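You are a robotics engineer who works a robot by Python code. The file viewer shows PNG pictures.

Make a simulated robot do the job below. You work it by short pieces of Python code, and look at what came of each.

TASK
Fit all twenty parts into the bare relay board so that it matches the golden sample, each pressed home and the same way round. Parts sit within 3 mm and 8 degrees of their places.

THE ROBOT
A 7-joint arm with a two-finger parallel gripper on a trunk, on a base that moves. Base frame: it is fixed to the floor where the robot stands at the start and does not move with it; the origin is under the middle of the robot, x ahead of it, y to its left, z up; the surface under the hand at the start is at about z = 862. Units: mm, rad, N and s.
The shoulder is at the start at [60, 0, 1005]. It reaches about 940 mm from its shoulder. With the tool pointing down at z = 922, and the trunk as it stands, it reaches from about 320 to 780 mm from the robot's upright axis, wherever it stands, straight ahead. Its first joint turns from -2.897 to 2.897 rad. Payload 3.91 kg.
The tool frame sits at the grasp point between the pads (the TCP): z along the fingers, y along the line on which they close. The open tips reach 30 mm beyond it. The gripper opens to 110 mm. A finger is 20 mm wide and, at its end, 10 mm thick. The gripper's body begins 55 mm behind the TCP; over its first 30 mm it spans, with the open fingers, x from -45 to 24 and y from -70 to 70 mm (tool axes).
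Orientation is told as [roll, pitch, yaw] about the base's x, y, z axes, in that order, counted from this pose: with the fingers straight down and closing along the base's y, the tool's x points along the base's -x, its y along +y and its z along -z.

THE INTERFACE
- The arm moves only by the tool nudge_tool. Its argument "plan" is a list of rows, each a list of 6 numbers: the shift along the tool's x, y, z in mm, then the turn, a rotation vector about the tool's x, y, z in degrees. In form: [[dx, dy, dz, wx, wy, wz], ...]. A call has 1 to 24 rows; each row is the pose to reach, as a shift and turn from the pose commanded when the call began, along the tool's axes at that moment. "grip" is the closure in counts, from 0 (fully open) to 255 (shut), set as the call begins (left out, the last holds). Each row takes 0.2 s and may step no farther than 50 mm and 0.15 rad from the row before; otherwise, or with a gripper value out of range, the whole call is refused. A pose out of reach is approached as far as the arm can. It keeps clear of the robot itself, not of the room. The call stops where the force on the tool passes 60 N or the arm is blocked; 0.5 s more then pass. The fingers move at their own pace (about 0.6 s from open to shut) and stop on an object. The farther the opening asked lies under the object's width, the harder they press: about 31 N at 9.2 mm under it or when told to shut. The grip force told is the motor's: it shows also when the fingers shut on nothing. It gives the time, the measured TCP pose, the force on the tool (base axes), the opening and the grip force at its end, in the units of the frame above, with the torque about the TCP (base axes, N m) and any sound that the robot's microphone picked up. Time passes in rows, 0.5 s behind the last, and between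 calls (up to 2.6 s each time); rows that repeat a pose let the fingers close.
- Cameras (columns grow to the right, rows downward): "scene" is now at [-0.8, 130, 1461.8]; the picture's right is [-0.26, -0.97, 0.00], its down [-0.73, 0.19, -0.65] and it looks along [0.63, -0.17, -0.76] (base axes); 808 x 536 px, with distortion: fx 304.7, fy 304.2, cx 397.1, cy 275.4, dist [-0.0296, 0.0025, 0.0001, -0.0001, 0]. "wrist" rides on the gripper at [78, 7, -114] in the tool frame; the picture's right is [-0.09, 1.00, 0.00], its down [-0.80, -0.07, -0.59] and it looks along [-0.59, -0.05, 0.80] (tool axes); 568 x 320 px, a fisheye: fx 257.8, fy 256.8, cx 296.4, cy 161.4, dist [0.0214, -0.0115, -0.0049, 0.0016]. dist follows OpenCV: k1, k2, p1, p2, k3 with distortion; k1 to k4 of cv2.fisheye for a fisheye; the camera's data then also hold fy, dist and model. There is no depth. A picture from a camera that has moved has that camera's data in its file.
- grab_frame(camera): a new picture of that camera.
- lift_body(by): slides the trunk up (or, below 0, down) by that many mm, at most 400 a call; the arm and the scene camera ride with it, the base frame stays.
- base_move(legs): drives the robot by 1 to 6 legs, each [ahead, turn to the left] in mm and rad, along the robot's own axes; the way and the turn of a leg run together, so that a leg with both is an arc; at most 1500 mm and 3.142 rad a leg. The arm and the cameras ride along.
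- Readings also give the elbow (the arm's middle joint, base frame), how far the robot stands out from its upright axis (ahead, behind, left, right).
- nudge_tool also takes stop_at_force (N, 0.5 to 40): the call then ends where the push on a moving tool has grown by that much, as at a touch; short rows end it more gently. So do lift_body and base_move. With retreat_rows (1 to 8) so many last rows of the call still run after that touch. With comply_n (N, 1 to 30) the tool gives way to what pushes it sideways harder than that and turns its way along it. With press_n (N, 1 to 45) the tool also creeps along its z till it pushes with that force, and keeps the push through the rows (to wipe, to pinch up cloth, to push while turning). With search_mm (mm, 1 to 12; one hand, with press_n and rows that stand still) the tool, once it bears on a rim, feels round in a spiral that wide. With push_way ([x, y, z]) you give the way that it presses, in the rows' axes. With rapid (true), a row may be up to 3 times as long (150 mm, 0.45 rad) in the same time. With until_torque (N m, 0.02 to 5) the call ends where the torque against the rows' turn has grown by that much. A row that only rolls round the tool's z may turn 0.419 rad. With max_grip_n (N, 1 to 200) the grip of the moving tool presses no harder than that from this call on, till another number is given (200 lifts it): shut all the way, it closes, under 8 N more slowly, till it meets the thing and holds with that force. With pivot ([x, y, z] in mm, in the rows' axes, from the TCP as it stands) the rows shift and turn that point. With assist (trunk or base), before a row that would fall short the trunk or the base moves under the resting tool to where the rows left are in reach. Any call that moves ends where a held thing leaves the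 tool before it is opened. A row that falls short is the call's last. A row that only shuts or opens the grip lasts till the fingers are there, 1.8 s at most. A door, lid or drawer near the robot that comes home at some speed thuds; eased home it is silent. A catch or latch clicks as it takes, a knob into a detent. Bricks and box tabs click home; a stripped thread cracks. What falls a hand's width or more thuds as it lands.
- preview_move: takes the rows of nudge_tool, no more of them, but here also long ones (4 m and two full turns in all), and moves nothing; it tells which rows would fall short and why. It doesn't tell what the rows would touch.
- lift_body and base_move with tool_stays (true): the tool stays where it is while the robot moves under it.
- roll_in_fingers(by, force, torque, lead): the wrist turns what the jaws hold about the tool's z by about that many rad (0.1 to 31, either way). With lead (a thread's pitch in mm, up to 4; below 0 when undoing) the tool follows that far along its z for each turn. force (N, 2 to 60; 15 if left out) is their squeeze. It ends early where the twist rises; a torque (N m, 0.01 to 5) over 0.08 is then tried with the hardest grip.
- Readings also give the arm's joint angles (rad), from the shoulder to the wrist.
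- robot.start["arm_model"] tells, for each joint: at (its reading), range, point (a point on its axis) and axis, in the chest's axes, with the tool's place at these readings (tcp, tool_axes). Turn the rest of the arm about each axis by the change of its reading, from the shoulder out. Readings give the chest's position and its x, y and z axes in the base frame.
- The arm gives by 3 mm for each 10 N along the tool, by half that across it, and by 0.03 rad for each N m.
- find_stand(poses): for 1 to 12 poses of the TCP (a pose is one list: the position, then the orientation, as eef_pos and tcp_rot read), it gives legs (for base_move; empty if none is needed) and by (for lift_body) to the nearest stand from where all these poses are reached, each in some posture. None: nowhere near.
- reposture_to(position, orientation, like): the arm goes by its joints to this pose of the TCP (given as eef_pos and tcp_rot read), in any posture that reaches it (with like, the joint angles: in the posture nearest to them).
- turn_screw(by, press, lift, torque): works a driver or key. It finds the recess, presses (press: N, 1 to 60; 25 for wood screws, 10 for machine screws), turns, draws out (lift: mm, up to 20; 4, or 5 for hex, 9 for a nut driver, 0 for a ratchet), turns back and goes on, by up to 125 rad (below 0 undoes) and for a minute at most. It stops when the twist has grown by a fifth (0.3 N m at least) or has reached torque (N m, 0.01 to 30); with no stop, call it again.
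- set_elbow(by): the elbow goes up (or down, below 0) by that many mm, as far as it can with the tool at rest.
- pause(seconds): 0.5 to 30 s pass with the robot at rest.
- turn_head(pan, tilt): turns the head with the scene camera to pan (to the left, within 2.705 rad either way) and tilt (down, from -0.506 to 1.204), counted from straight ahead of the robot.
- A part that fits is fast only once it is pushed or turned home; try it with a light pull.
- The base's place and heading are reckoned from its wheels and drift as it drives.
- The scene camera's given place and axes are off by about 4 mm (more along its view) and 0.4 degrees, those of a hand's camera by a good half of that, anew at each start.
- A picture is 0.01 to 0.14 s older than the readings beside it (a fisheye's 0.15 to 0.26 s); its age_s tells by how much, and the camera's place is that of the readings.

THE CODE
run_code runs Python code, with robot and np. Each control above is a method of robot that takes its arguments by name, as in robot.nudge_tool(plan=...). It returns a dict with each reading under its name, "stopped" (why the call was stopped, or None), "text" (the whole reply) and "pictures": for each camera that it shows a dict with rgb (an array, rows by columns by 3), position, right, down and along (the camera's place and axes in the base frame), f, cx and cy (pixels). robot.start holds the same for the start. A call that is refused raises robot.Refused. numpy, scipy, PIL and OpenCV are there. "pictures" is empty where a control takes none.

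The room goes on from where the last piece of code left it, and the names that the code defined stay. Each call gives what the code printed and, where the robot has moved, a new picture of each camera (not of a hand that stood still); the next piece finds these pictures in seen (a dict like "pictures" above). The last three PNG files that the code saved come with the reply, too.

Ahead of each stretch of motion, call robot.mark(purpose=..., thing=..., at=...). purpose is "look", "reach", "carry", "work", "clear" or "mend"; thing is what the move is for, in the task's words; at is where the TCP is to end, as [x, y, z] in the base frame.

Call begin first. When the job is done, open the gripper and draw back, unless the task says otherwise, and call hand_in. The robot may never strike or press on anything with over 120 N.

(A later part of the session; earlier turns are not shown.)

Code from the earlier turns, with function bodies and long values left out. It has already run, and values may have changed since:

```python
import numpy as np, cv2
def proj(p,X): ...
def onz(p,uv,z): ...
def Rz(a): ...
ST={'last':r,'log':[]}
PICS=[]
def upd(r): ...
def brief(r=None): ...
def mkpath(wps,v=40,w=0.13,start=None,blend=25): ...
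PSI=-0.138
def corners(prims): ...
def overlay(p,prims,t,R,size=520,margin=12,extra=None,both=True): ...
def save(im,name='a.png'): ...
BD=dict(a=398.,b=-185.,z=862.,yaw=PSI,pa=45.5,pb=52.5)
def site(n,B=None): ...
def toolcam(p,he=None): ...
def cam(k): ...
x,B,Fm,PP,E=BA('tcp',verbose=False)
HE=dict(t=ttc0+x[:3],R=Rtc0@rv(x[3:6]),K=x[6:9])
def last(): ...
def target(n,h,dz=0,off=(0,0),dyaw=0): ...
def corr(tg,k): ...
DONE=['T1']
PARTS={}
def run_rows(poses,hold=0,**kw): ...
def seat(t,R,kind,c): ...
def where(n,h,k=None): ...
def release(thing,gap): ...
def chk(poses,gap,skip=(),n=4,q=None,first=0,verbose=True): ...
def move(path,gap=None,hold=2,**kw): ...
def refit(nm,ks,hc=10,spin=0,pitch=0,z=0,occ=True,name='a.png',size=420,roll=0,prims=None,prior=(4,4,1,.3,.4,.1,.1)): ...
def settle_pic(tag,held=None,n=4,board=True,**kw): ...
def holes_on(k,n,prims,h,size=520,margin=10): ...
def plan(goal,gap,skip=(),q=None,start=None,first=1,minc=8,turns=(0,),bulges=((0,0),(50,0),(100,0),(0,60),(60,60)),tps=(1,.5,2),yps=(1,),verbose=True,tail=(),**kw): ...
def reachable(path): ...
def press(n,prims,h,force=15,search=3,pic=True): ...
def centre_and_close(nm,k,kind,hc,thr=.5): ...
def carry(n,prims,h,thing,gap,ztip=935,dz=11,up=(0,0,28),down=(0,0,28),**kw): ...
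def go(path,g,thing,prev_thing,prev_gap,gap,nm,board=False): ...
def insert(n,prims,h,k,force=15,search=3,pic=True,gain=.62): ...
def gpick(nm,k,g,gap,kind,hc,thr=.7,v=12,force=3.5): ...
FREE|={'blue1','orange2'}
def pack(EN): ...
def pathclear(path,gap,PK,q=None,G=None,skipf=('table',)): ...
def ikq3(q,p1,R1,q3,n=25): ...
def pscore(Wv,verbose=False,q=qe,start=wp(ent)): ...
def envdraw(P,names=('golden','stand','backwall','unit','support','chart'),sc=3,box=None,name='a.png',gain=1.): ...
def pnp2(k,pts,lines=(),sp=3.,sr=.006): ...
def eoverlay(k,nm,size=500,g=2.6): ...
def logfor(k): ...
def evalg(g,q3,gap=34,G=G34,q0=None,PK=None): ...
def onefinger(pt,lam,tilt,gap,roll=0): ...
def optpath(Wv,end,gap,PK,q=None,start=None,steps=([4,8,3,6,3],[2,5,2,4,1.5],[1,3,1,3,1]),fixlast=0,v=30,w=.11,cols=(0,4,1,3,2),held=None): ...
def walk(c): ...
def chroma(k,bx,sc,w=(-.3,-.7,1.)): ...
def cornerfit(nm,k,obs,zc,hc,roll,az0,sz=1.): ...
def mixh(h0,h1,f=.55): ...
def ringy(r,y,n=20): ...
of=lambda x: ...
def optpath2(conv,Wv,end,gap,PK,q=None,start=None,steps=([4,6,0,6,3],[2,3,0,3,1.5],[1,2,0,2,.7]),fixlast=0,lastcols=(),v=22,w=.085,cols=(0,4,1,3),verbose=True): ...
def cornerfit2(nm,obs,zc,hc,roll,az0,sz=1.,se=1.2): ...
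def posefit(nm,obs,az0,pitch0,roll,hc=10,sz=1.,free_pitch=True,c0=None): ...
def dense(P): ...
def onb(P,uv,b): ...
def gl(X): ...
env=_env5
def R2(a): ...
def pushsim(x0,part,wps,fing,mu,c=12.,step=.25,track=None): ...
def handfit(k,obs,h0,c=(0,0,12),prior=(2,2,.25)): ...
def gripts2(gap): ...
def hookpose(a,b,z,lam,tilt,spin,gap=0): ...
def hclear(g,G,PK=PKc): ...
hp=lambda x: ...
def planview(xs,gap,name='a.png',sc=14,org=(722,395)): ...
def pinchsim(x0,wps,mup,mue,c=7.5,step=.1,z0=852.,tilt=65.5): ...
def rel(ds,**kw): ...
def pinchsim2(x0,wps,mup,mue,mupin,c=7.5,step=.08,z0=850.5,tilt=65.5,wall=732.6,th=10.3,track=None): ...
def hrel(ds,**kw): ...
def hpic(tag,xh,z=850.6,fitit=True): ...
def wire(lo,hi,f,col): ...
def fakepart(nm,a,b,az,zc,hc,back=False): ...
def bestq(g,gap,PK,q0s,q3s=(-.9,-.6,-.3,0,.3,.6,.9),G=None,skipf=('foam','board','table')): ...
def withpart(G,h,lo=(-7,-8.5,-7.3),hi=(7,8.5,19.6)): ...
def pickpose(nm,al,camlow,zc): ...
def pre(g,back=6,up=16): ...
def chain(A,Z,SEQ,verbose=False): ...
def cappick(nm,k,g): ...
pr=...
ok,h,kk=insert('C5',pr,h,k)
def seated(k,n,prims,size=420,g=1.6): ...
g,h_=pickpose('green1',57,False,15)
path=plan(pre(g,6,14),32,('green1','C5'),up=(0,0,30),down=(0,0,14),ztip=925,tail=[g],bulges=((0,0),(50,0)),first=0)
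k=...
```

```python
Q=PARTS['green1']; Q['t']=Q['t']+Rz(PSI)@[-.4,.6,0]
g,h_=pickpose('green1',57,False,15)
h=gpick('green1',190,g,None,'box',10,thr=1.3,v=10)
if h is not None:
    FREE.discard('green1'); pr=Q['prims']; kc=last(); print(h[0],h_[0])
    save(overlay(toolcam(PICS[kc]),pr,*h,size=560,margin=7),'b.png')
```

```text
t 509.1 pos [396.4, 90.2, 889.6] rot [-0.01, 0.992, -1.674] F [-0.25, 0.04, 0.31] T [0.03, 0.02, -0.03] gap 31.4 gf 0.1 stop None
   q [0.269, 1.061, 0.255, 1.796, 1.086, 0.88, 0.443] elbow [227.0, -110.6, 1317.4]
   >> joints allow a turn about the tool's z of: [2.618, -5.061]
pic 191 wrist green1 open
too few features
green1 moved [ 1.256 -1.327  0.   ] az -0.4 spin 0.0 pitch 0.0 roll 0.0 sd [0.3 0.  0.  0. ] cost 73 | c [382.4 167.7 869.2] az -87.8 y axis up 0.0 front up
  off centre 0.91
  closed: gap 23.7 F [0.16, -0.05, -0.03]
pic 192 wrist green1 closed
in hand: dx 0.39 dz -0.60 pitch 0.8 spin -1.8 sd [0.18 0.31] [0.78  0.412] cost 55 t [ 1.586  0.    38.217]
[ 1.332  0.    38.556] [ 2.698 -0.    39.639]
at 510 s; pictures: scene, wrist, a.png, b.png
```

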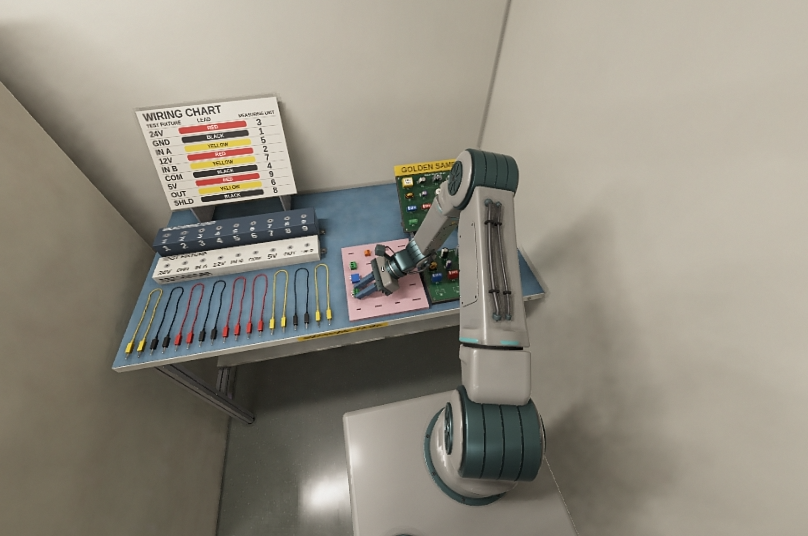

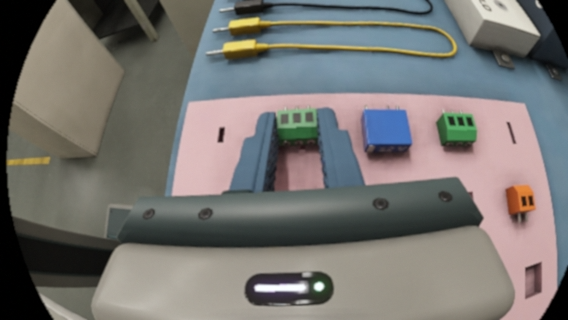

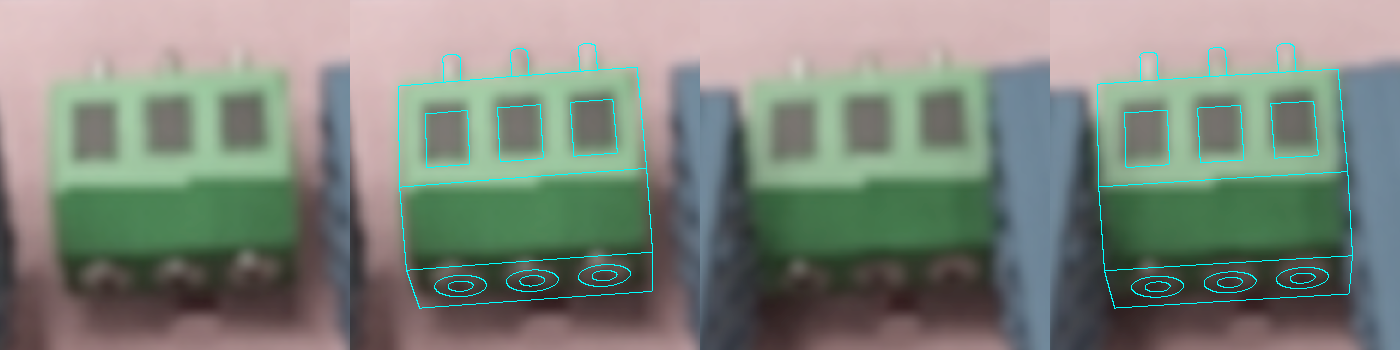

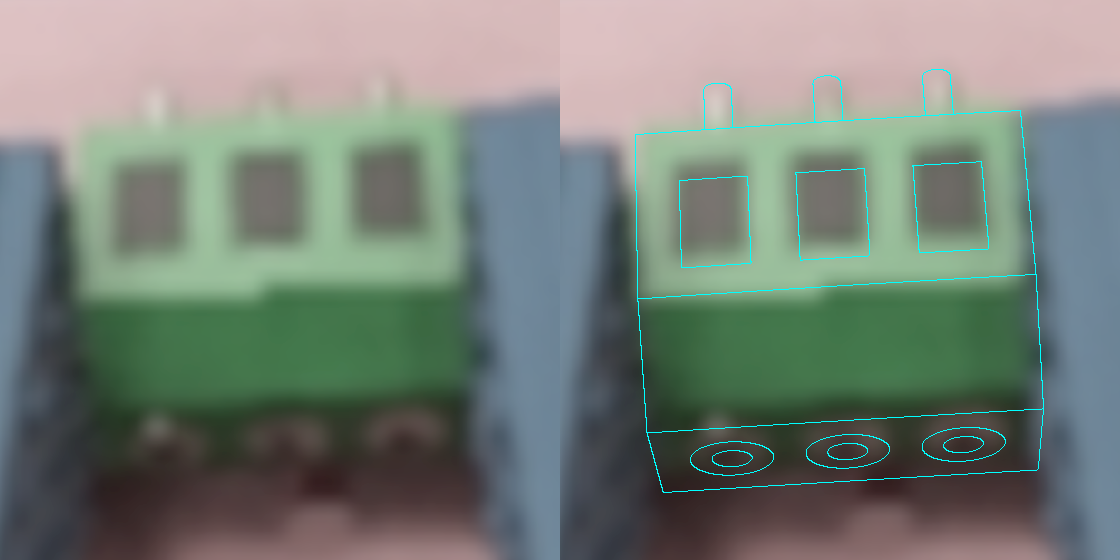

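```python
def alongview(h,s):
    pt=h[0]+h[1]@[0,0,-4]; d=pt-HE['t']; d[1]=0; d/=np.linalg.norm(d); return h[0]+d*s,h[1]
h=seat(*h,'box',(0,0,10)); h=alongview(h,-.6); print(h[0])
k=carry('X3',pr,h,'green terminal block',23.7,bulges=((0,0),(50,0)))
if k: save(holes_on(k,'X3',pr,h,size=560),'b.png')
```

```text
[ 1.584  0.    38.011]
seated clearance [(1.9, 'finger', 'board'), (15.5, 'finger', 'X4'), (32.1, 'finger', 'C5')]
plan: turn 0 bulge (0, 0) tp 1 yp 1 score 4.0
clear 18 rows [(12.9, 'finger', 'board', 17), (17.7, 'finger', 'X4', 17), (29.5, 'finger', 'table', 17), (32.1, 'finger', 'C5', 17)] arm [(117.7, 'arm', 'L1', 1)] 
   q end [ 0.845  0.747  0.306  2.313 -0.382 -0.4   -0.274] min margin 0.25 (j4) elbow [  71. -210. 1417.] max dq 0.22
t 514.1 pos [283.7, -227.9, 908.3] rot [0.006, -0.594, -0.145] F [-0.21, -0.08, -0.72] T [0.02, 0.0, -0.05] gap 23.7 gf 30.8 stop None
   q [0.869, 0.756, 0.325, 2.314, -0.374, -0.4, -0.297] elbow [66.1, -217.5, 1414.7]
   >> joints allow a turn about the tool's z of: [5.585, -4.538]
pic 193 wrist X3 over holes
pnp 193 10 [-0.831  0.049  0.41 ] [ 1.994 -0.872  2.823] rms 0.29 | slots 8 X1(-0.1,0.0) X2(0.1,-0.1)
X3 base at [-1.79  -0.616  9.772] pin tips [-1.776 -0.563  2.172] rot deg [ 0.405 -0.103  0.187]
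at 514 s; pictures: scene, wrist, b.png
```

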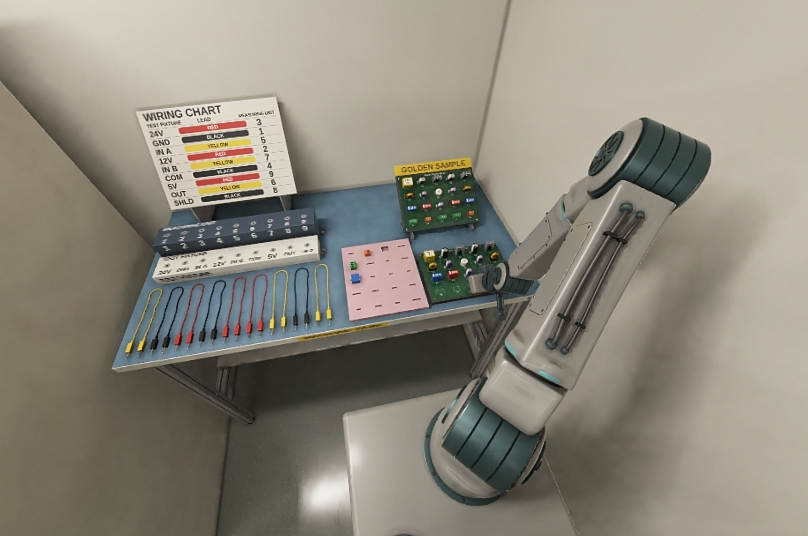

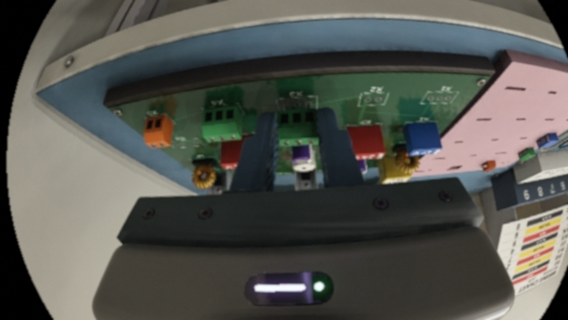

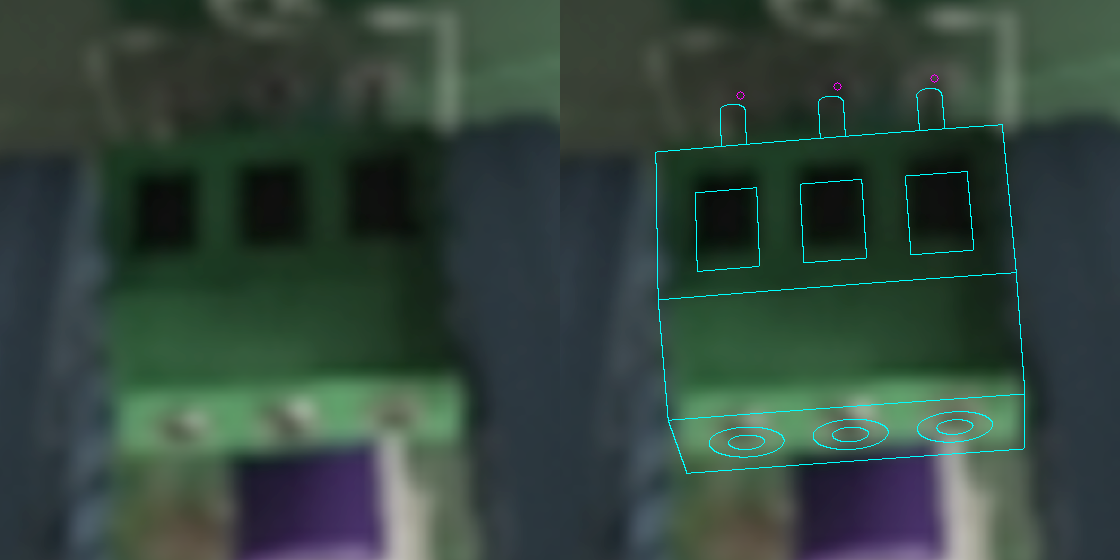

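```python
def cropuv(k,prims,h,size,margin):
    uv=proj(toolcam(PICS[k]),corners(prims)@h[1].T+h[0]); c=(uv.min(0)+uv.max(0))/2; half=(uv.max(0)-uv.min(0)).max()/2+margin
    return lambda u,v:(c-half+np.array([u,v])/size*2*half)
U=cropuv(k,pr,h,560,10)
obs=[((-6.9,y,6.5),U(*uv)) for y,uv in zip((-7.5,0,7.5),((166,211),(272,203),(382,197)))]+[((2,y,19.6),U(*uv)) for y,uv in zip((-7.5,0,7.5),((185,424),(290,416),(394,410)))]
h1=handfit(k,obs,h,c=(0,0,10),prior=(1,1,.02)); print(h1[0]); where('X3',h1,k)
save(holes_on(k,'X3',pr,h1,size=560),'b.png')
def insert2(n,prims,h,k,force=15,search=3,gain=.62):
    """as insert, but the touch height corrects the in-hand pose by at most 1 mm"""
    robot.mark(purpose='work',thing='press '+n+' home',at=list(target(n,h,0)[0]))
    t0_=where(n,h,k)[0]; z=t0_[2]; off=t0_[:2]*(1-gain)
    zs=([z+.8] if z<10.3 else [])+[z-.1,z-.8]+list(np.arange(z-2,3.9,-1.5))
    r=run_rows([corr(target(n,h,dz,off),k) for dz in zs],stop_at_force=3); print('  lowered:',r['force'],(r['stopped'] or '')[:18])
    k2=settle_pic(n+' touch',(prims,h),verbose=False); t,Rp=where(n,h,k2)
    if r['stopped'] and np.hypot(*t[:2])>1.8 and t[2]>6:
        r=run_rows([corr(target(n,h,t[2]+1.2,t[:2]*.7),k2),corr(target(n,h,t[2]+1.2),k2),corr(target(n,h,t[2]+.5),k2)]); print('  shifted')
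    ok,kk=press(n,prims,h,force,search,True)
    return ok,h,kk
```

```text
dx 0.6 dz 1.1 pitch 0.5 dy 0.06 [ 0.1 -0.1  0.  -0.2 -0.4 -0.4  0.2  0.3  0.   0.4  0.   0.2]
[ 2.265  0.    39.057]
X3 base at [-1.768 -0.607  8.523] pin tips [-1.819 -0.554  0.924] rot deg [0.404 0.384 0.189]
at 514 s; pictures: b.png
```

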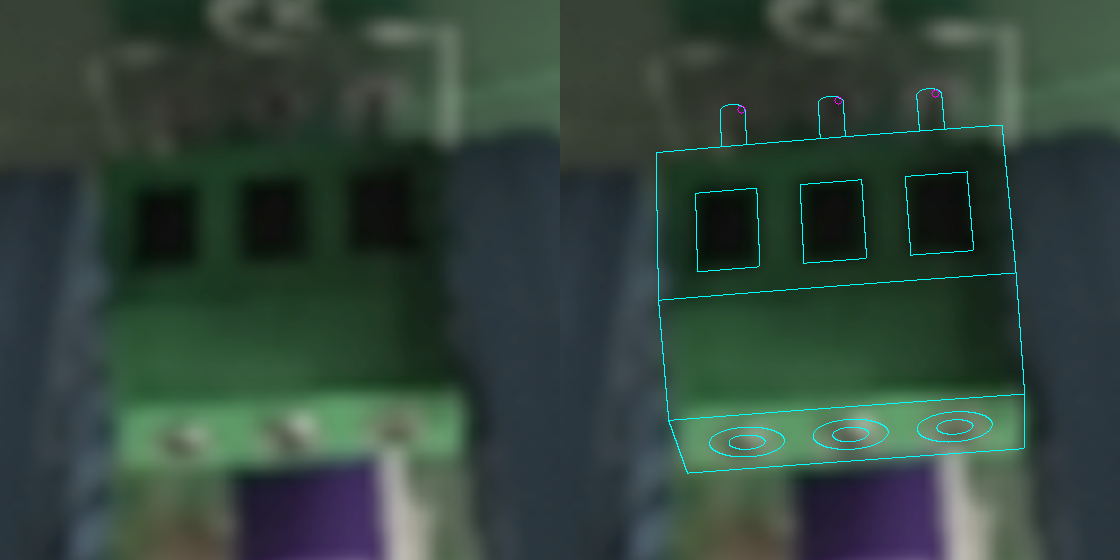

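```python
h=h1
ok,h,kk=insert2('X3',pr,h,k)
print(ok)
if ok: DONE.append('X3')
```

```text
X3 base at [-1.768 -0.607  8.523] pin tips [-1.819 -0.554  0.924] rot deg [0.404 0.384 0.189]
  lowered: [0.4, 0.7, -0.5] stopped in row 5: 
pic 194 wrist X3 touch
X3 base at [-0.191 -0.306  6.846] pin tips [-0.199 -0.339 -0.754] rot deg [-0.25   0.061 -0.005]
  press 3.3 s F [-0.58, 0.83, 6.92] gap 23.7 ['the tool went since the first touch: [-0.6, 0.1, -5.3]', 'heard: snap'] stopped in row 5: it sank and bears again, or is held from two sides; the commanded pose is now the measured one
pic 195 wrist X3 pressed
X3 base at [ 0.007 -0.284 -0.546] pin tips [ 0.205 -0.317 -8.143] rot deg [-0.251 -1.494 -0.046]
True
at 519 s; pictures: scene, wrist, a.png
```

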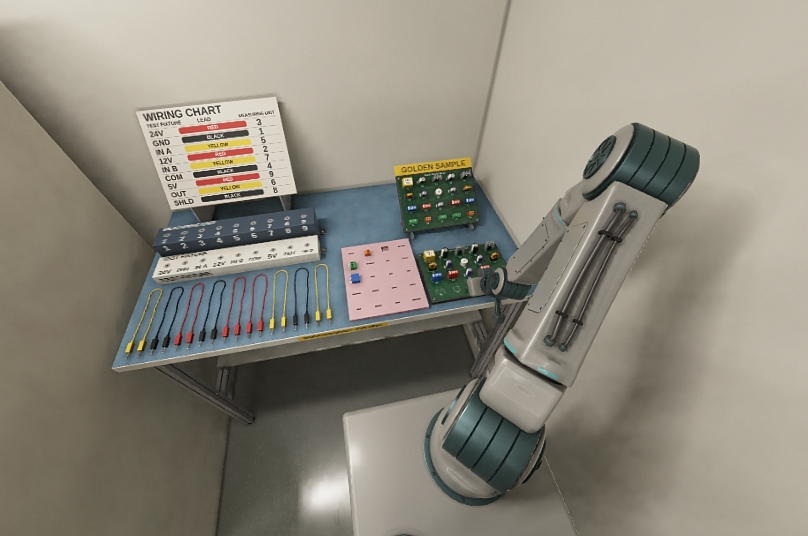

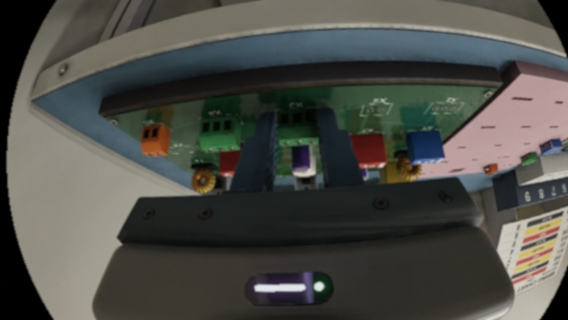

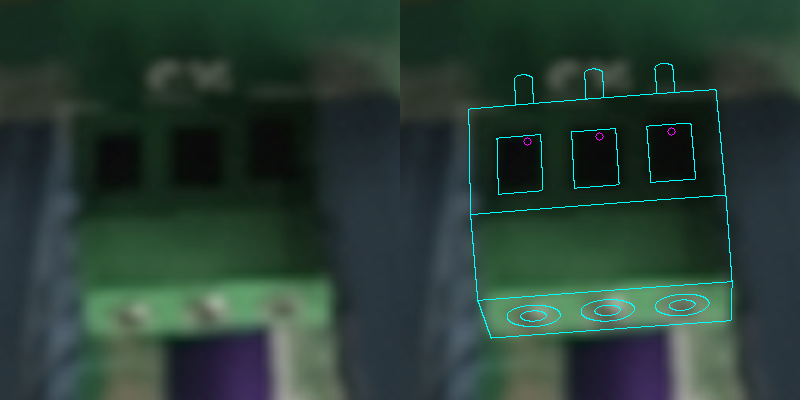

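```python
g,h_=pickpose('green2',57,False,15.5)
path=plan(pre(g,6,14),32,('green2','X3'),up=(0,0,30),down=(0,0,14),ztip=925,tail=[g],bulges=((0,0),(50,0)))
k=go(path,g,'green terminal block for X1','green terminal block X3',32,32,'green2')
if k:
    Q=PARTS['green2']; save(overlay(cam(k),Q['prims'],Q['t'],Q['R'],size=560,margin=7),'a.png')
```

```text
plan: turn 0 bulge (0, 0) tp 0.5 yp 1 score 4.2
clear 18 rows [(13.7, 'finger', 'blue1', 17), (15.5, 'finger', 'foam', 17), (19.6, 'finger', 'orange2', 17), (27.8, 'finger', 'table', 17)] arm [(74.9, 'arm', 'T1', 17)] 
   q end [0.225 1.17  0.239 1.389 0.948 1.019 0.747] min margin 0.24 (j4) elbow [ 247. -101. 1277.] max dq 0.20
released: gap 31.6 F [0.7, -0.3, 0.2] []
t 523.9 pos [504.3, 63.7, 901.4] rot [0.005, 0.998, -1.696] F [0.48, -0.1, -0.56] T [0.0, 0.01, 0.0] gap 31.6 gf 0.0 stop None
   q [0.218, 1.178, 0.229, 1.379, 0.962, 1.026, 0.742] elbow [248.5, -99.8, 1272.7]
   >> joints allow a turn about the tool's z of: [2.269, -4.887]
pic 196 wrist green2 pre
pnp 196 4 [-2.182  2.019  0.461] [0.398 0.411 2.268] rms 0.15 | slots 4
at 524 s; pictures: scene, wrist, a.png
```

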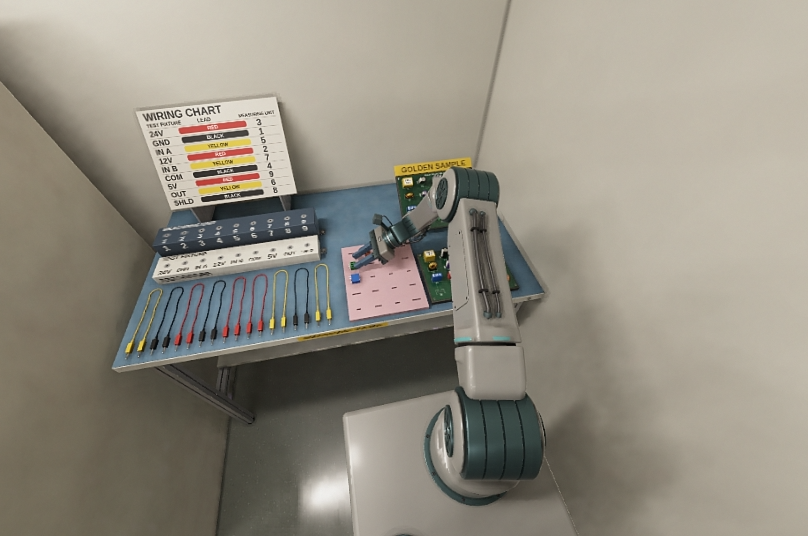

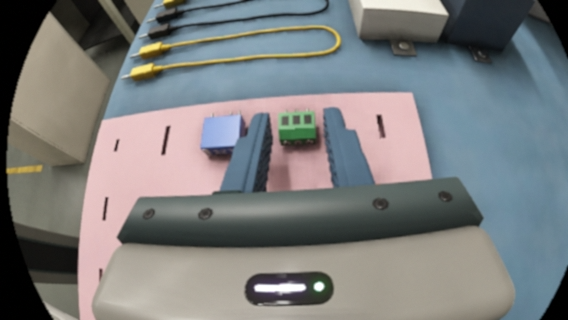

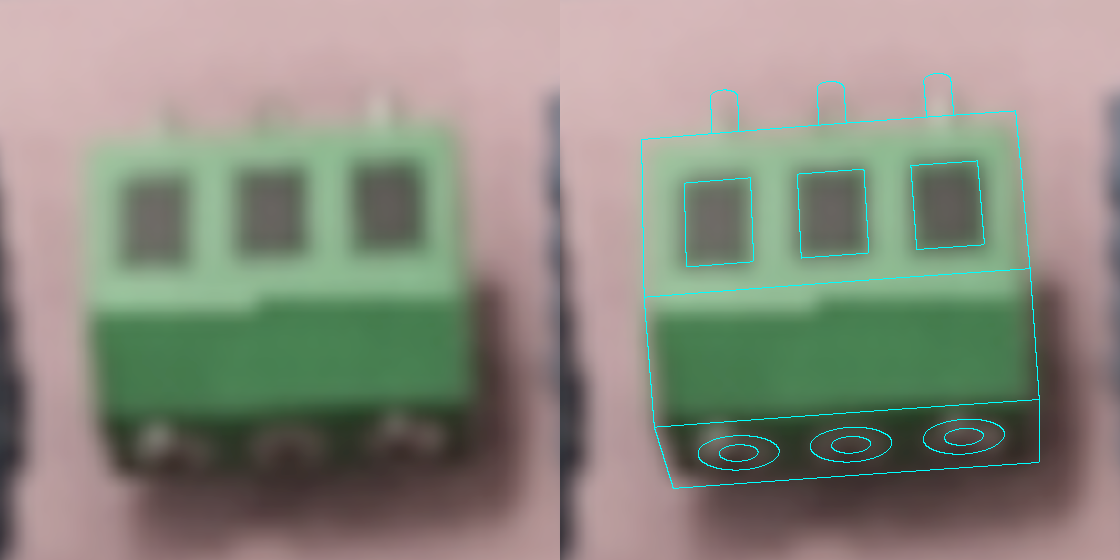

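```python
def plainpick(nm,k,g,kind,hc,wid):
    Q=PARTS[nm]
    r=move(mkpath([corr(g,k)],v=10),hold=2,stop_at_force=3.5)
    k2=settle_pic(nm+' open',board=False,n=8)
    if k2 not in E: E[k2]=np.r_[g[0]-PICS[k2]['tcp'],E.get(k,np.zeros(6))[3:]]
    im=overlay(cam(k2),Q['prims'],Q['t'],Q['R'],size=400,margin=7)
    if r['stopped']: save(im,'a.png'); print('STOPPED'); return None
    h0=centre_and_close(nm,k2,kind,hc,1.4); kc=last()
    save(np.hstack([im,overlay(toolcam(PICS[kc]),Q['prims'],*h0,size=400,margin=7)]),'a.png'); print(h0[0])
    if abs(ST['last']['finger_gap']-wid)>1.2: print('ODD GAP'); return None
    FREE.discard(nm); return h0
h=plainpick('green2',196,g,'box',10,23.7)
if h is not None:
    pr=PARTS['green2']['prims']; print(h_[0])
    k=carry('X1',pr,h,'green terminal block',23.7,bulges=((0,0),(50,0)))
    if k: save(holes_on(k,'X1',pr,h,size=560),'b.png')
```

```text
t 525.1 pos [503.2, 70.3, 887.9] rot [-0.002, 0.99, -1.699] F [0.09, -0.17, 0.1] T [-0.01, 0.01, 0.01] gap 31.6 gf 0.1 stop None
   q [0.208, 1.197, 0.229, 1.375, 0.963, 1.007, 0.733] elbow [251.2, -95.2, 1263.6]
   >> joints allow a turn about the tool's z of: [2.269, -4.887]
pic 197 wrist green2 open
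pnp 197 4 [-2.074  0.602  0.717] [ 0.449  1.366 -0.484] rms 0.15 | slots 4 
  off centre 0.82
  closed: gap 23.8 F [-0.08, 0.57, 0.42]
pic 198 wrist green2 closed
[ 3.082  0.    40.057]
[ 2.971  0.    40.058]
seated clearance [(4.6, 'finger', 'board'), (24.4, 'finger', 'foam'), (33.0, 'finger', 'K1')]
plan: turn 0 bulge (0, 0) tp 1 yp 1 score 4.6
clear 18 rows [(15.6, 'finger', 'board', 17), (30.2, 'finger', 'foam', 17), (31.4, 'finger', 'blue1', 1), (32.2, 'finger', 'table', 17)] arm [(119.7, 'arm', 'gK1', 1)] 
   q end [ 0.251  0.683 -0.031  2.438 -0.311 -0.567  0.046] min margin 0.12 (j4) elbow [ 153.  -83. 1433.] max dq 0.20
t 530.2 pos [298.5, -124.7, 911.0] rot [0.004, -0.581, -0.147] F [0.11, 0.08, -0.44] T [0.01, -0.03, -0.02] gap 23.8 gf 31.0 stop None
   q [0.271, 0.689, -0.014, 2.442, -0.3, -0.572, 0.028] elbow [151.0, -90.8, 1431.0]
   >> joints allow a turn about the tool's z of: [5.236, -4.712]
pic 199 wrist X1 over holes
pnp 199 12 [-2.086  0.297  0.888] [ 0.417 -0.495  4.732] rms 0.27 | slots 11 X2(0.0,0.1)
X1 base at [-3.585 -0.425 10.156] pin tips [-3.579 -0.396  2.556] rot deg [ 0.219 -0.052  0.115]
at 530 s; pictures: scene, wrist, a.png, b.png
```

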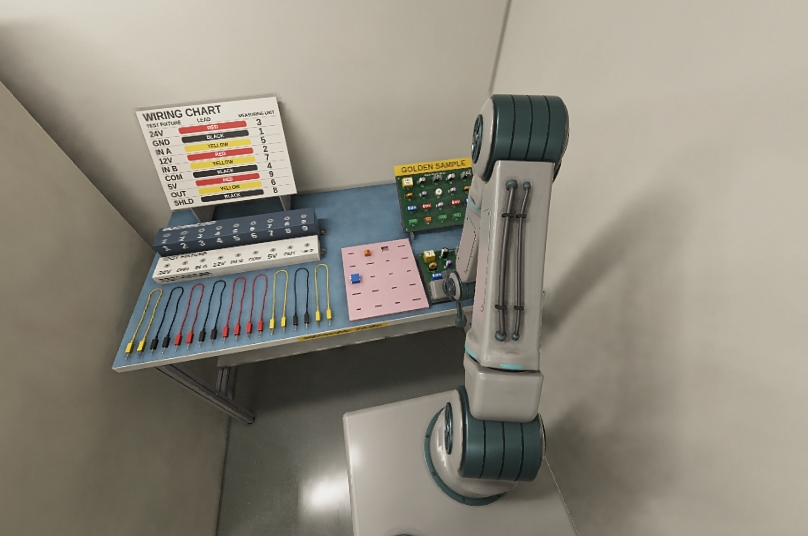

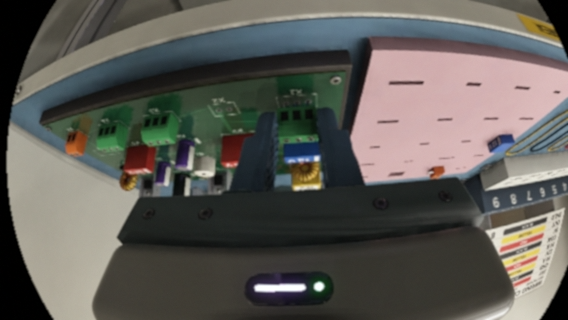

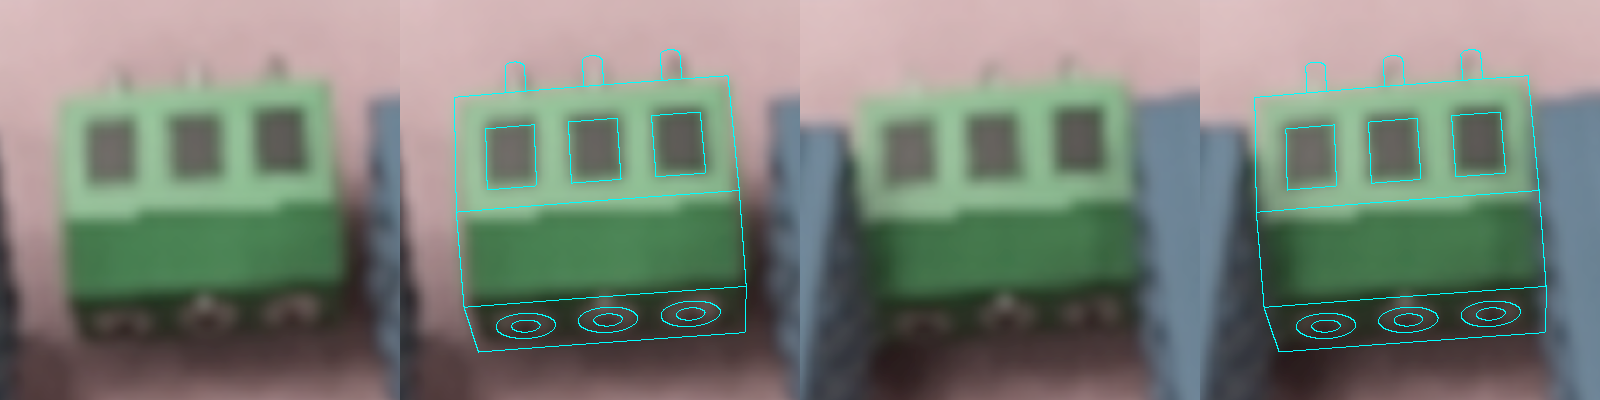

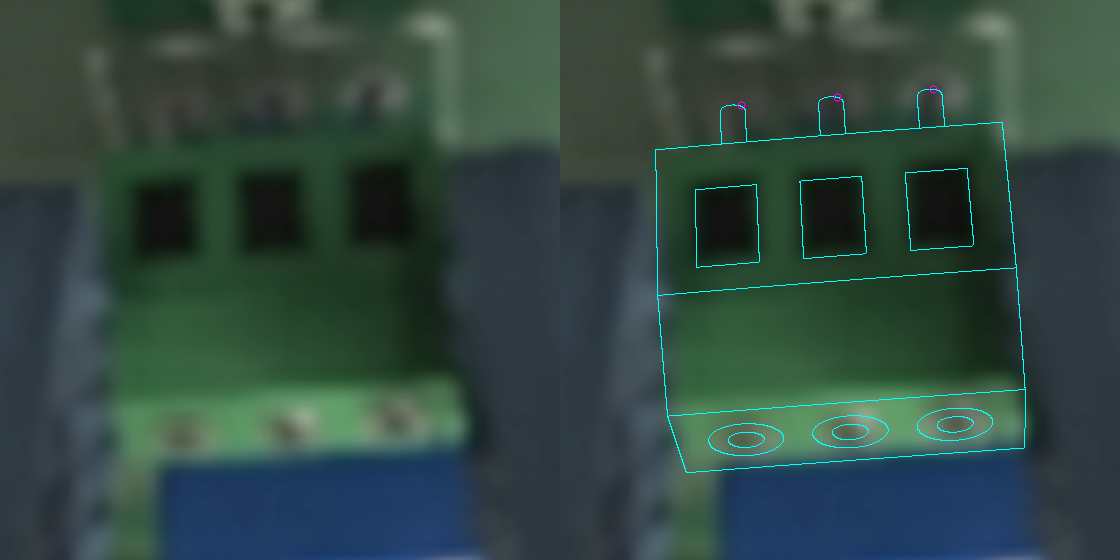

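```python
h=(h[0]+np.array([.2,0,.35]),h[1])
ok,h,kk=insert2('X1',pr,h,k,gain=.83)
print(ok)
if ok: DONE.append('X1')
```

```text
X1 base at [-3.56  -0.424  9.753] pin tips [-3.554 -0.394  2.154] rot deg [ 0.219 -0.052  0.115]
  lowered: [-1.1, -0.1, 2.1] 
pic 200 wrist X1 touch
X1 base at [0.164 0.445 6.967] pin tips [ 0.18   0.475 -0.633] rot deg [ 0.227 -0.125 -0.169]
  press 3.2 s F [-0.36, -0.08, 7.18] gap 23.8 ['the tool went since the first touch: [-0.8, -0.1, -6.3]', 'heard: snap'] stopped in row 5: it sank and bears again, or is held from two sides; the commanded pose is now the measured one
pic 201 wrist X1 pressed
X1 base at [-0.176  0.119 -0.272] pin tips [ 0.002  0.122 -7.87 ] rot deg [ 0.019 -1.341  0.487]
True
at 535 s; pictures: scene, wrist, a.png
```

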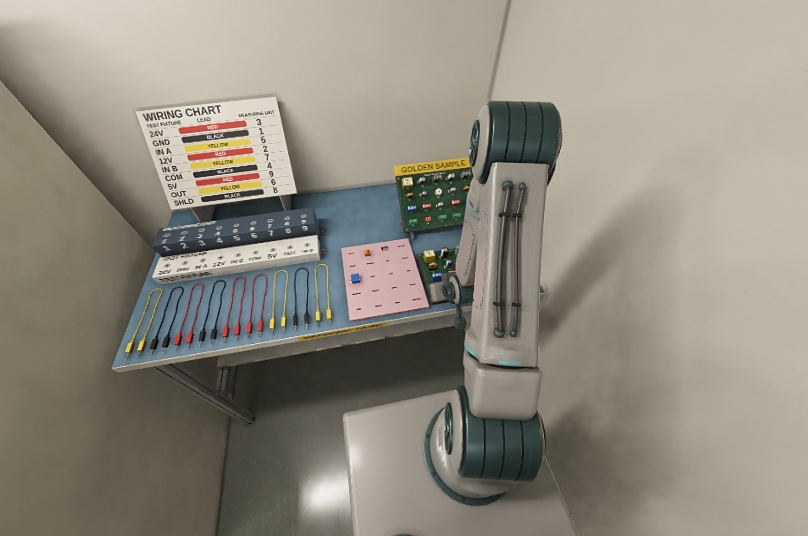

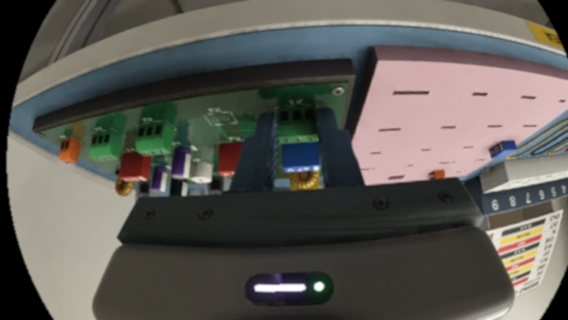

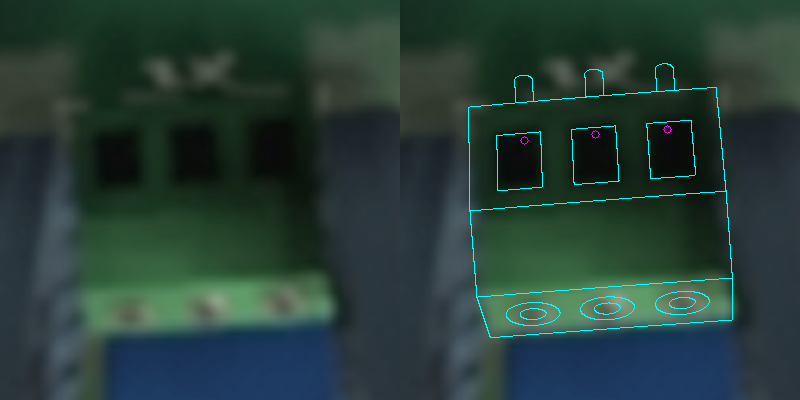

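```python
for al in (57,52):
    g,h_=pickpose('orange2',al,False,15.5)
    path=plan(pre(g,6,14),25,('orange2','X1'),up=(0,0,30),down=(0,0,14),ztip=925,tail=[g],turns=(0,),bulges=((0,0),(50,0),(0,50)),yps=(1,.6,1.6))
    o=pathclear(path+[g],25,pack(env(('orange2','X1'))),skipf=('foam','board','table')); print(sorted(x[0] for x in o)[:4],min(x[1] for x in o),o[-1][2].round(2))
    print(reachable(path+[g]))
    qq=o[-1][2]; FREE.discard('orange2')
    p2=plan(target('X2',h_,11),16,q=qq,start=g,up=(0,0,28),down=(0,0,28),ztip=935,tail=[target('X2',h_)],bulges=((0,0),(50,0)),yps=(1,.6,1.6)); FREE.add('orange2')
```

```text
plan: turn 0 bulge (0, 50) tp 1 yp 1 score 5.3
clear 17 rows [(15.5, 'finger', 'foam', 16), (27.8, 'finger', 'table', 16), (29.5, 'finger', 'K1', 2), (33.1, 'body', 'fixture', 16)] arm [(69.6, 'arm', 'fixture', 16)] 
   q end [-0.405  1.57   0.205  0.438 -1.041  1.742 -0.91 ] min margin 0.13 (j4) elbow [ 269.  127. 1126.] max dq 0.23
[(19.9, 'body', 'foam'), (29.5, 'finger', 'K1'), (29.7, 'finger', 'K1'), (33.1, 'body', 'fixture')] 0.13074850548522132 [-0.39  1.59  0.22  0.43 -1.06  1.73 -0.9 ]
True
plan: turn 0 bulge (50, 0) tp 2 yp 1.6 score 4.3
clear 18 rows [(15.6, 'finger', 'board', 17), (21.5, 'finger', 'X1', 17), (21.5, 'finger', 'X3', 17), (31.9, 'finger', 'K2', 13)] arm [(99.8, 'arm', 'unit', 1)] 
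   q end [ 0.568  0.697  0.15   2.382 -0.346 -0.475 -0.124] min margin 0.18 (j4) elbow [ 115. -152. 1430.] max dq 0.23
plan: turn 0 bulge (0, 50) tp 1 yp 1.6 score 4.9
clear 17 rows [(15.5, 'finger', 'foam', 16), (27.8, 'finger', 'table', 16), (29.6, 'finger', 'K1', 1), (41.9, 'body', 'foam', 16)] arm [(82.9, 'arm', 'unit', 16)] 
   q end [-0.393  1.472  0.138  0.596 -0.907  1.63  -0.87 ] min margin 0.13 (j4) elbow [ 272.  121. 1162.] max dq 0.28
[(26.9, 'body', 'foam'), (29.6, 'finger', 'K1'), (34.9, 'finger', 'K1'), (37.8, 'finger', 'K1')] 0.1300211922279102 [-0.38  1.49  0.15  0.6  -0.92  1.61 -0.86]
True
plan: turn 0 bulge (50, 0) tp 2 yp 1.6 score 4.2
clear 18 rows [(14.2, 'finger', 'board', 17), (21.5, 'finger', 'X1', 17), (21.5, 'finger', 'X3', 17), (30.7, 'finger', 'K2', 13)] arm [(110.3, 'arm', 'platform', 1)] 
   q end [ 0.753  0.757  0.323  2.416 -0.222 -0.587 -0.355] min margin 0.15 (j4) elbow [  93. -196. 1414.] max dq 0.22
at 535 s; pictures: scene, wrist
```

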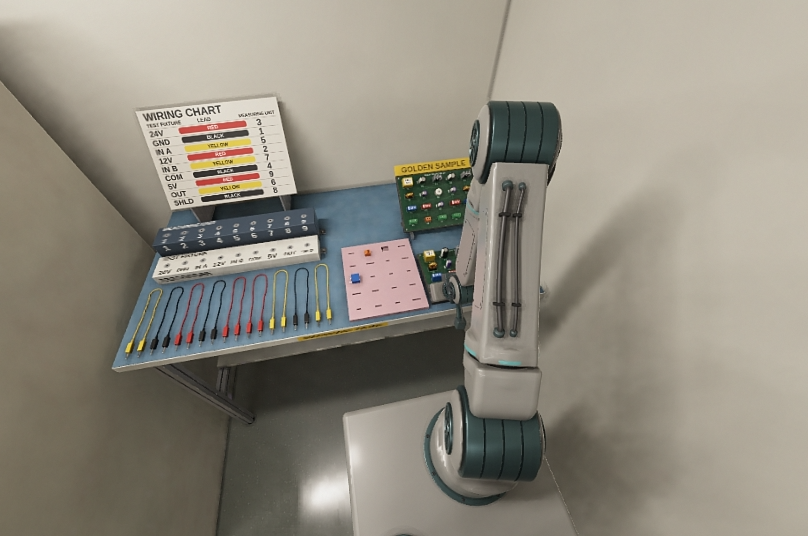

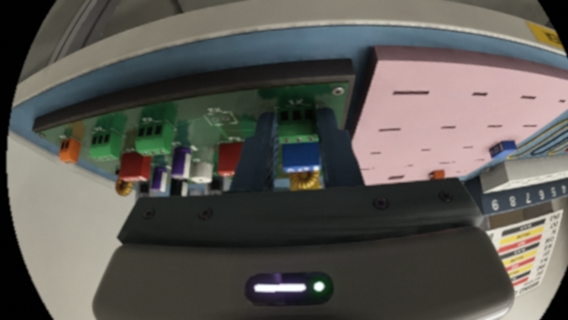

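```python
g,h_=pickpose('orange2',54,False,16)
path=plan(pre(g,6,14),32,('orange2','X1'),up=(0,0,30),down=(0,0,14),ztip=925,tail=[g],turns=(0,),bulges=((0,0),(50,0),(0,50)),yps=(1,.6,1.6))
k=go(path,g,'orange terminal block for X2','green terminal block X1',32,32,'orange2')
if k:
    Q=PARTS['orange2']; save(overlay(cam(k),Q['prims'],Q['t'],Q['R'],size=560,margin=7),'a.png')
```

```text
plan: turn 0 bulge (0, 50) tp 1 yp 1 score 5.1
clear 17 rows [(15.5, 'finger', 'foam', 16), (27.8, 'finger', 'table', 16), (28.2, 'finger', 'K1', 2), (38.1, 'body', 'fixture', 16)] arm [(78.3, 'arm', 'unit', 16)] 
   q end [-0.379  1.512  0.234  0.538 -1.025  1.691 -0.87 ] min margin 0.13 (j4) elbow [ 273.  119. 1148.] max dq 0.22
released: gap 31.7 F [0.2, 0.0, 0.4] []
t 539.6 pos [549.2, 66.2, 904.0] rot [0.001, 0.943, 1.386] F [0.03, -0.08, -0.36] T [0.01, -0.01, -0.01] gap 31.7 gf 0.0 stop None
   q [-0.384, 1.506, 0.213, 0.55, -1.004, 1.682, -0.866] elbow [269.7, 119.7, 1150.5]
   >> joints allow a turn about the tool's z of: [4.014, -2.094]
pic 202 wrist orange2 pre
pnp 202 14 [-1.067  0.863 -0.057] [-0.393  0.307  0.128] rms 0.14 | slots 14
at 540 s; pictures: scene, wrist, a.png
```

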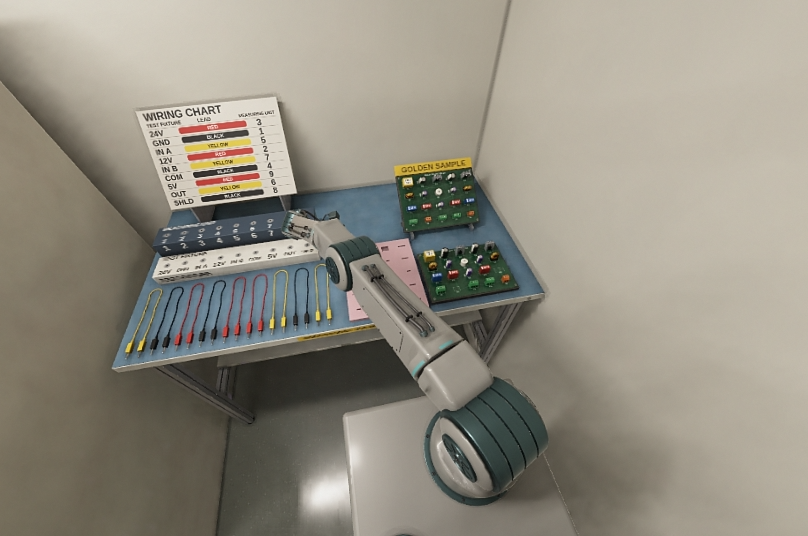

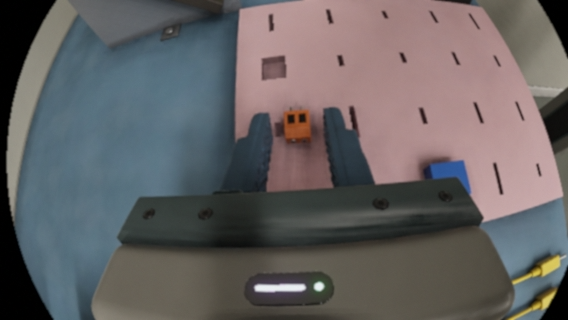

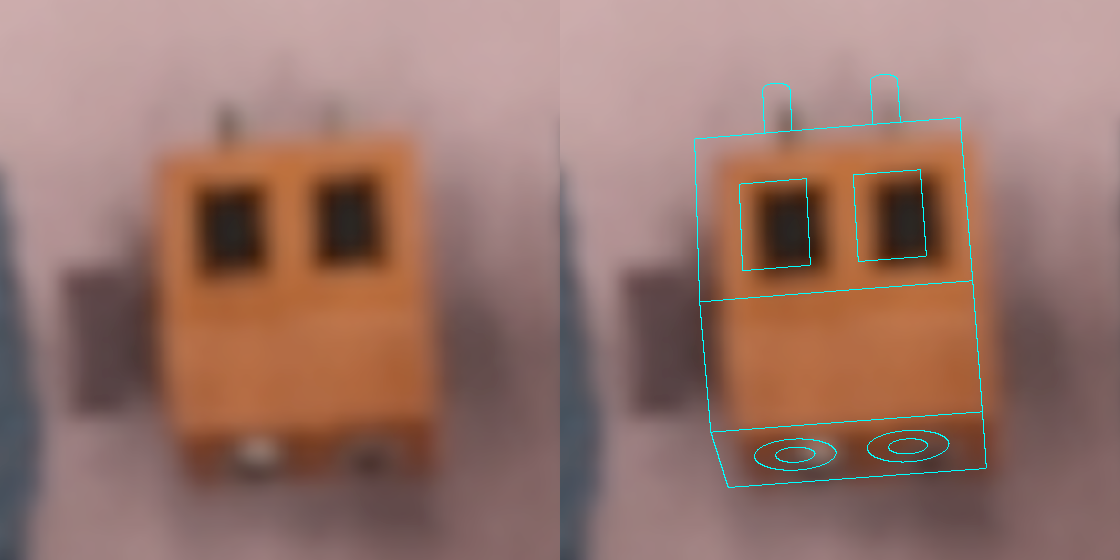

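```python
def cropuvw(k,prims,t,R,size,margin):
    uv=proj(cam(k),corners(prims)@R.T+t); c=(uv.min(0)+uv.max(0))/2; half=(uv.max(0)-uv.min(0)).max()/2+margin
    return lambda u,v:(c-half+np.array([u,v])/size*2*half)
Q=PARTS['orange2']; U=cropuvw(202,Q['prims'],Q['t'],Q['R'],560,7)
d=onz(cam(202),U(291,225),876.1)-onz(cam(202),U(272.5,219.5),876.1); print(d); Q['t']=Q['t']+d
g,h_=pickpose('orange2',54,False,16)
h=plainpick('orange2',202,g,'box',10,16.1)
if h is not None:
    pr=Q['prims']; print(h_[0])
    k=carry('X2',pr,h,'orange terminal block',16.1,bulges=((0,0),(50,0)),yps=(1,.6,1.6))
    if k: save(holes_on(k,'X2',pr,h,size=560),'b.png')
```

```text
[-1.065  0.72   0.   ]
t 540.9 pos [550.1, 61.1, 888.6] rot [0.001, 0.943, 1.386] F [0.13, -0.89, -0.01] T [-0.02, 0.0, -0.01] gap 31.7 gf 0.2 stop None
   q [-0.38, 1.541, 0.208, 0.518, -1.004, 1.672, -0.871] elbow [268.3, 117.4, 1137.6]
   >> joints allow a turn about the tool's z of: [4.014, -2.094]
pic 203 wrist orange2 open
pnp 203 11 [-1.462  0.551  0.104] [-0.476 -0.675 -0.12 ] rms 0.12 | slots 11 
  off centre 0.77
  closed: gap 16.1 F [0.04, 0.2, 0.12]
pic 204 wrist orange2 closed
[ 4.634  0.    39.573]
[ 3.773 -0.    39.77 ]
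seated clearance [(4.6, 'finger', 'board'), (19.5, 'finger', 'X1'), (19.5, 'finger', 'X3')]
plan: turn 0 bulge (50, 0) tp 2 yp 1.6 score 4.2
clear 18 rows [(15.6, 'finger', 'board', 17), (21.4, 'finger', 'X1', 17), (21.5, 'finger', 'X3', 17), (31.4, 'finger', 'K2', 13)] arm [(106.3, 'arm', 'platform', 1)] 
   q end [ 0.643  0.721  0.217  2.402 -0.296 -0.545 -0.218] min margin 0.16 (j4) elbow [ 107. -170. 1423.] max dq 0.22
t 545.8 pos [291.3, -177.1, 911.2] rot [-0.002, -0.633, -0.141] F [0.18, 0.21, -0.18] T [0.03, 0.0, 0.01] gap 16.0 gf 31.5 stop None
   q [0.614, 0.726, 0.182, 2.405, -0.323, -0.569, -0.185] elbow [110.6, -171.0, 1427.1]
   >> joints allow a turn about the tool's z of: [5.411, -4.712]
pic 205 wrist X2 over holes
pnp 205 12 [-0.055  2.328  0.295] [ 1.45  -0.974  1.392] rms 0.39 | slots 12 
X2 base at [-1.297  0.839 10.298] pin tips [-1.249  0.839  2.698] rot deg [-0.002 -0.361  0.074]
at 546 s; pictures: scene, wrist, a.png, b.png
```

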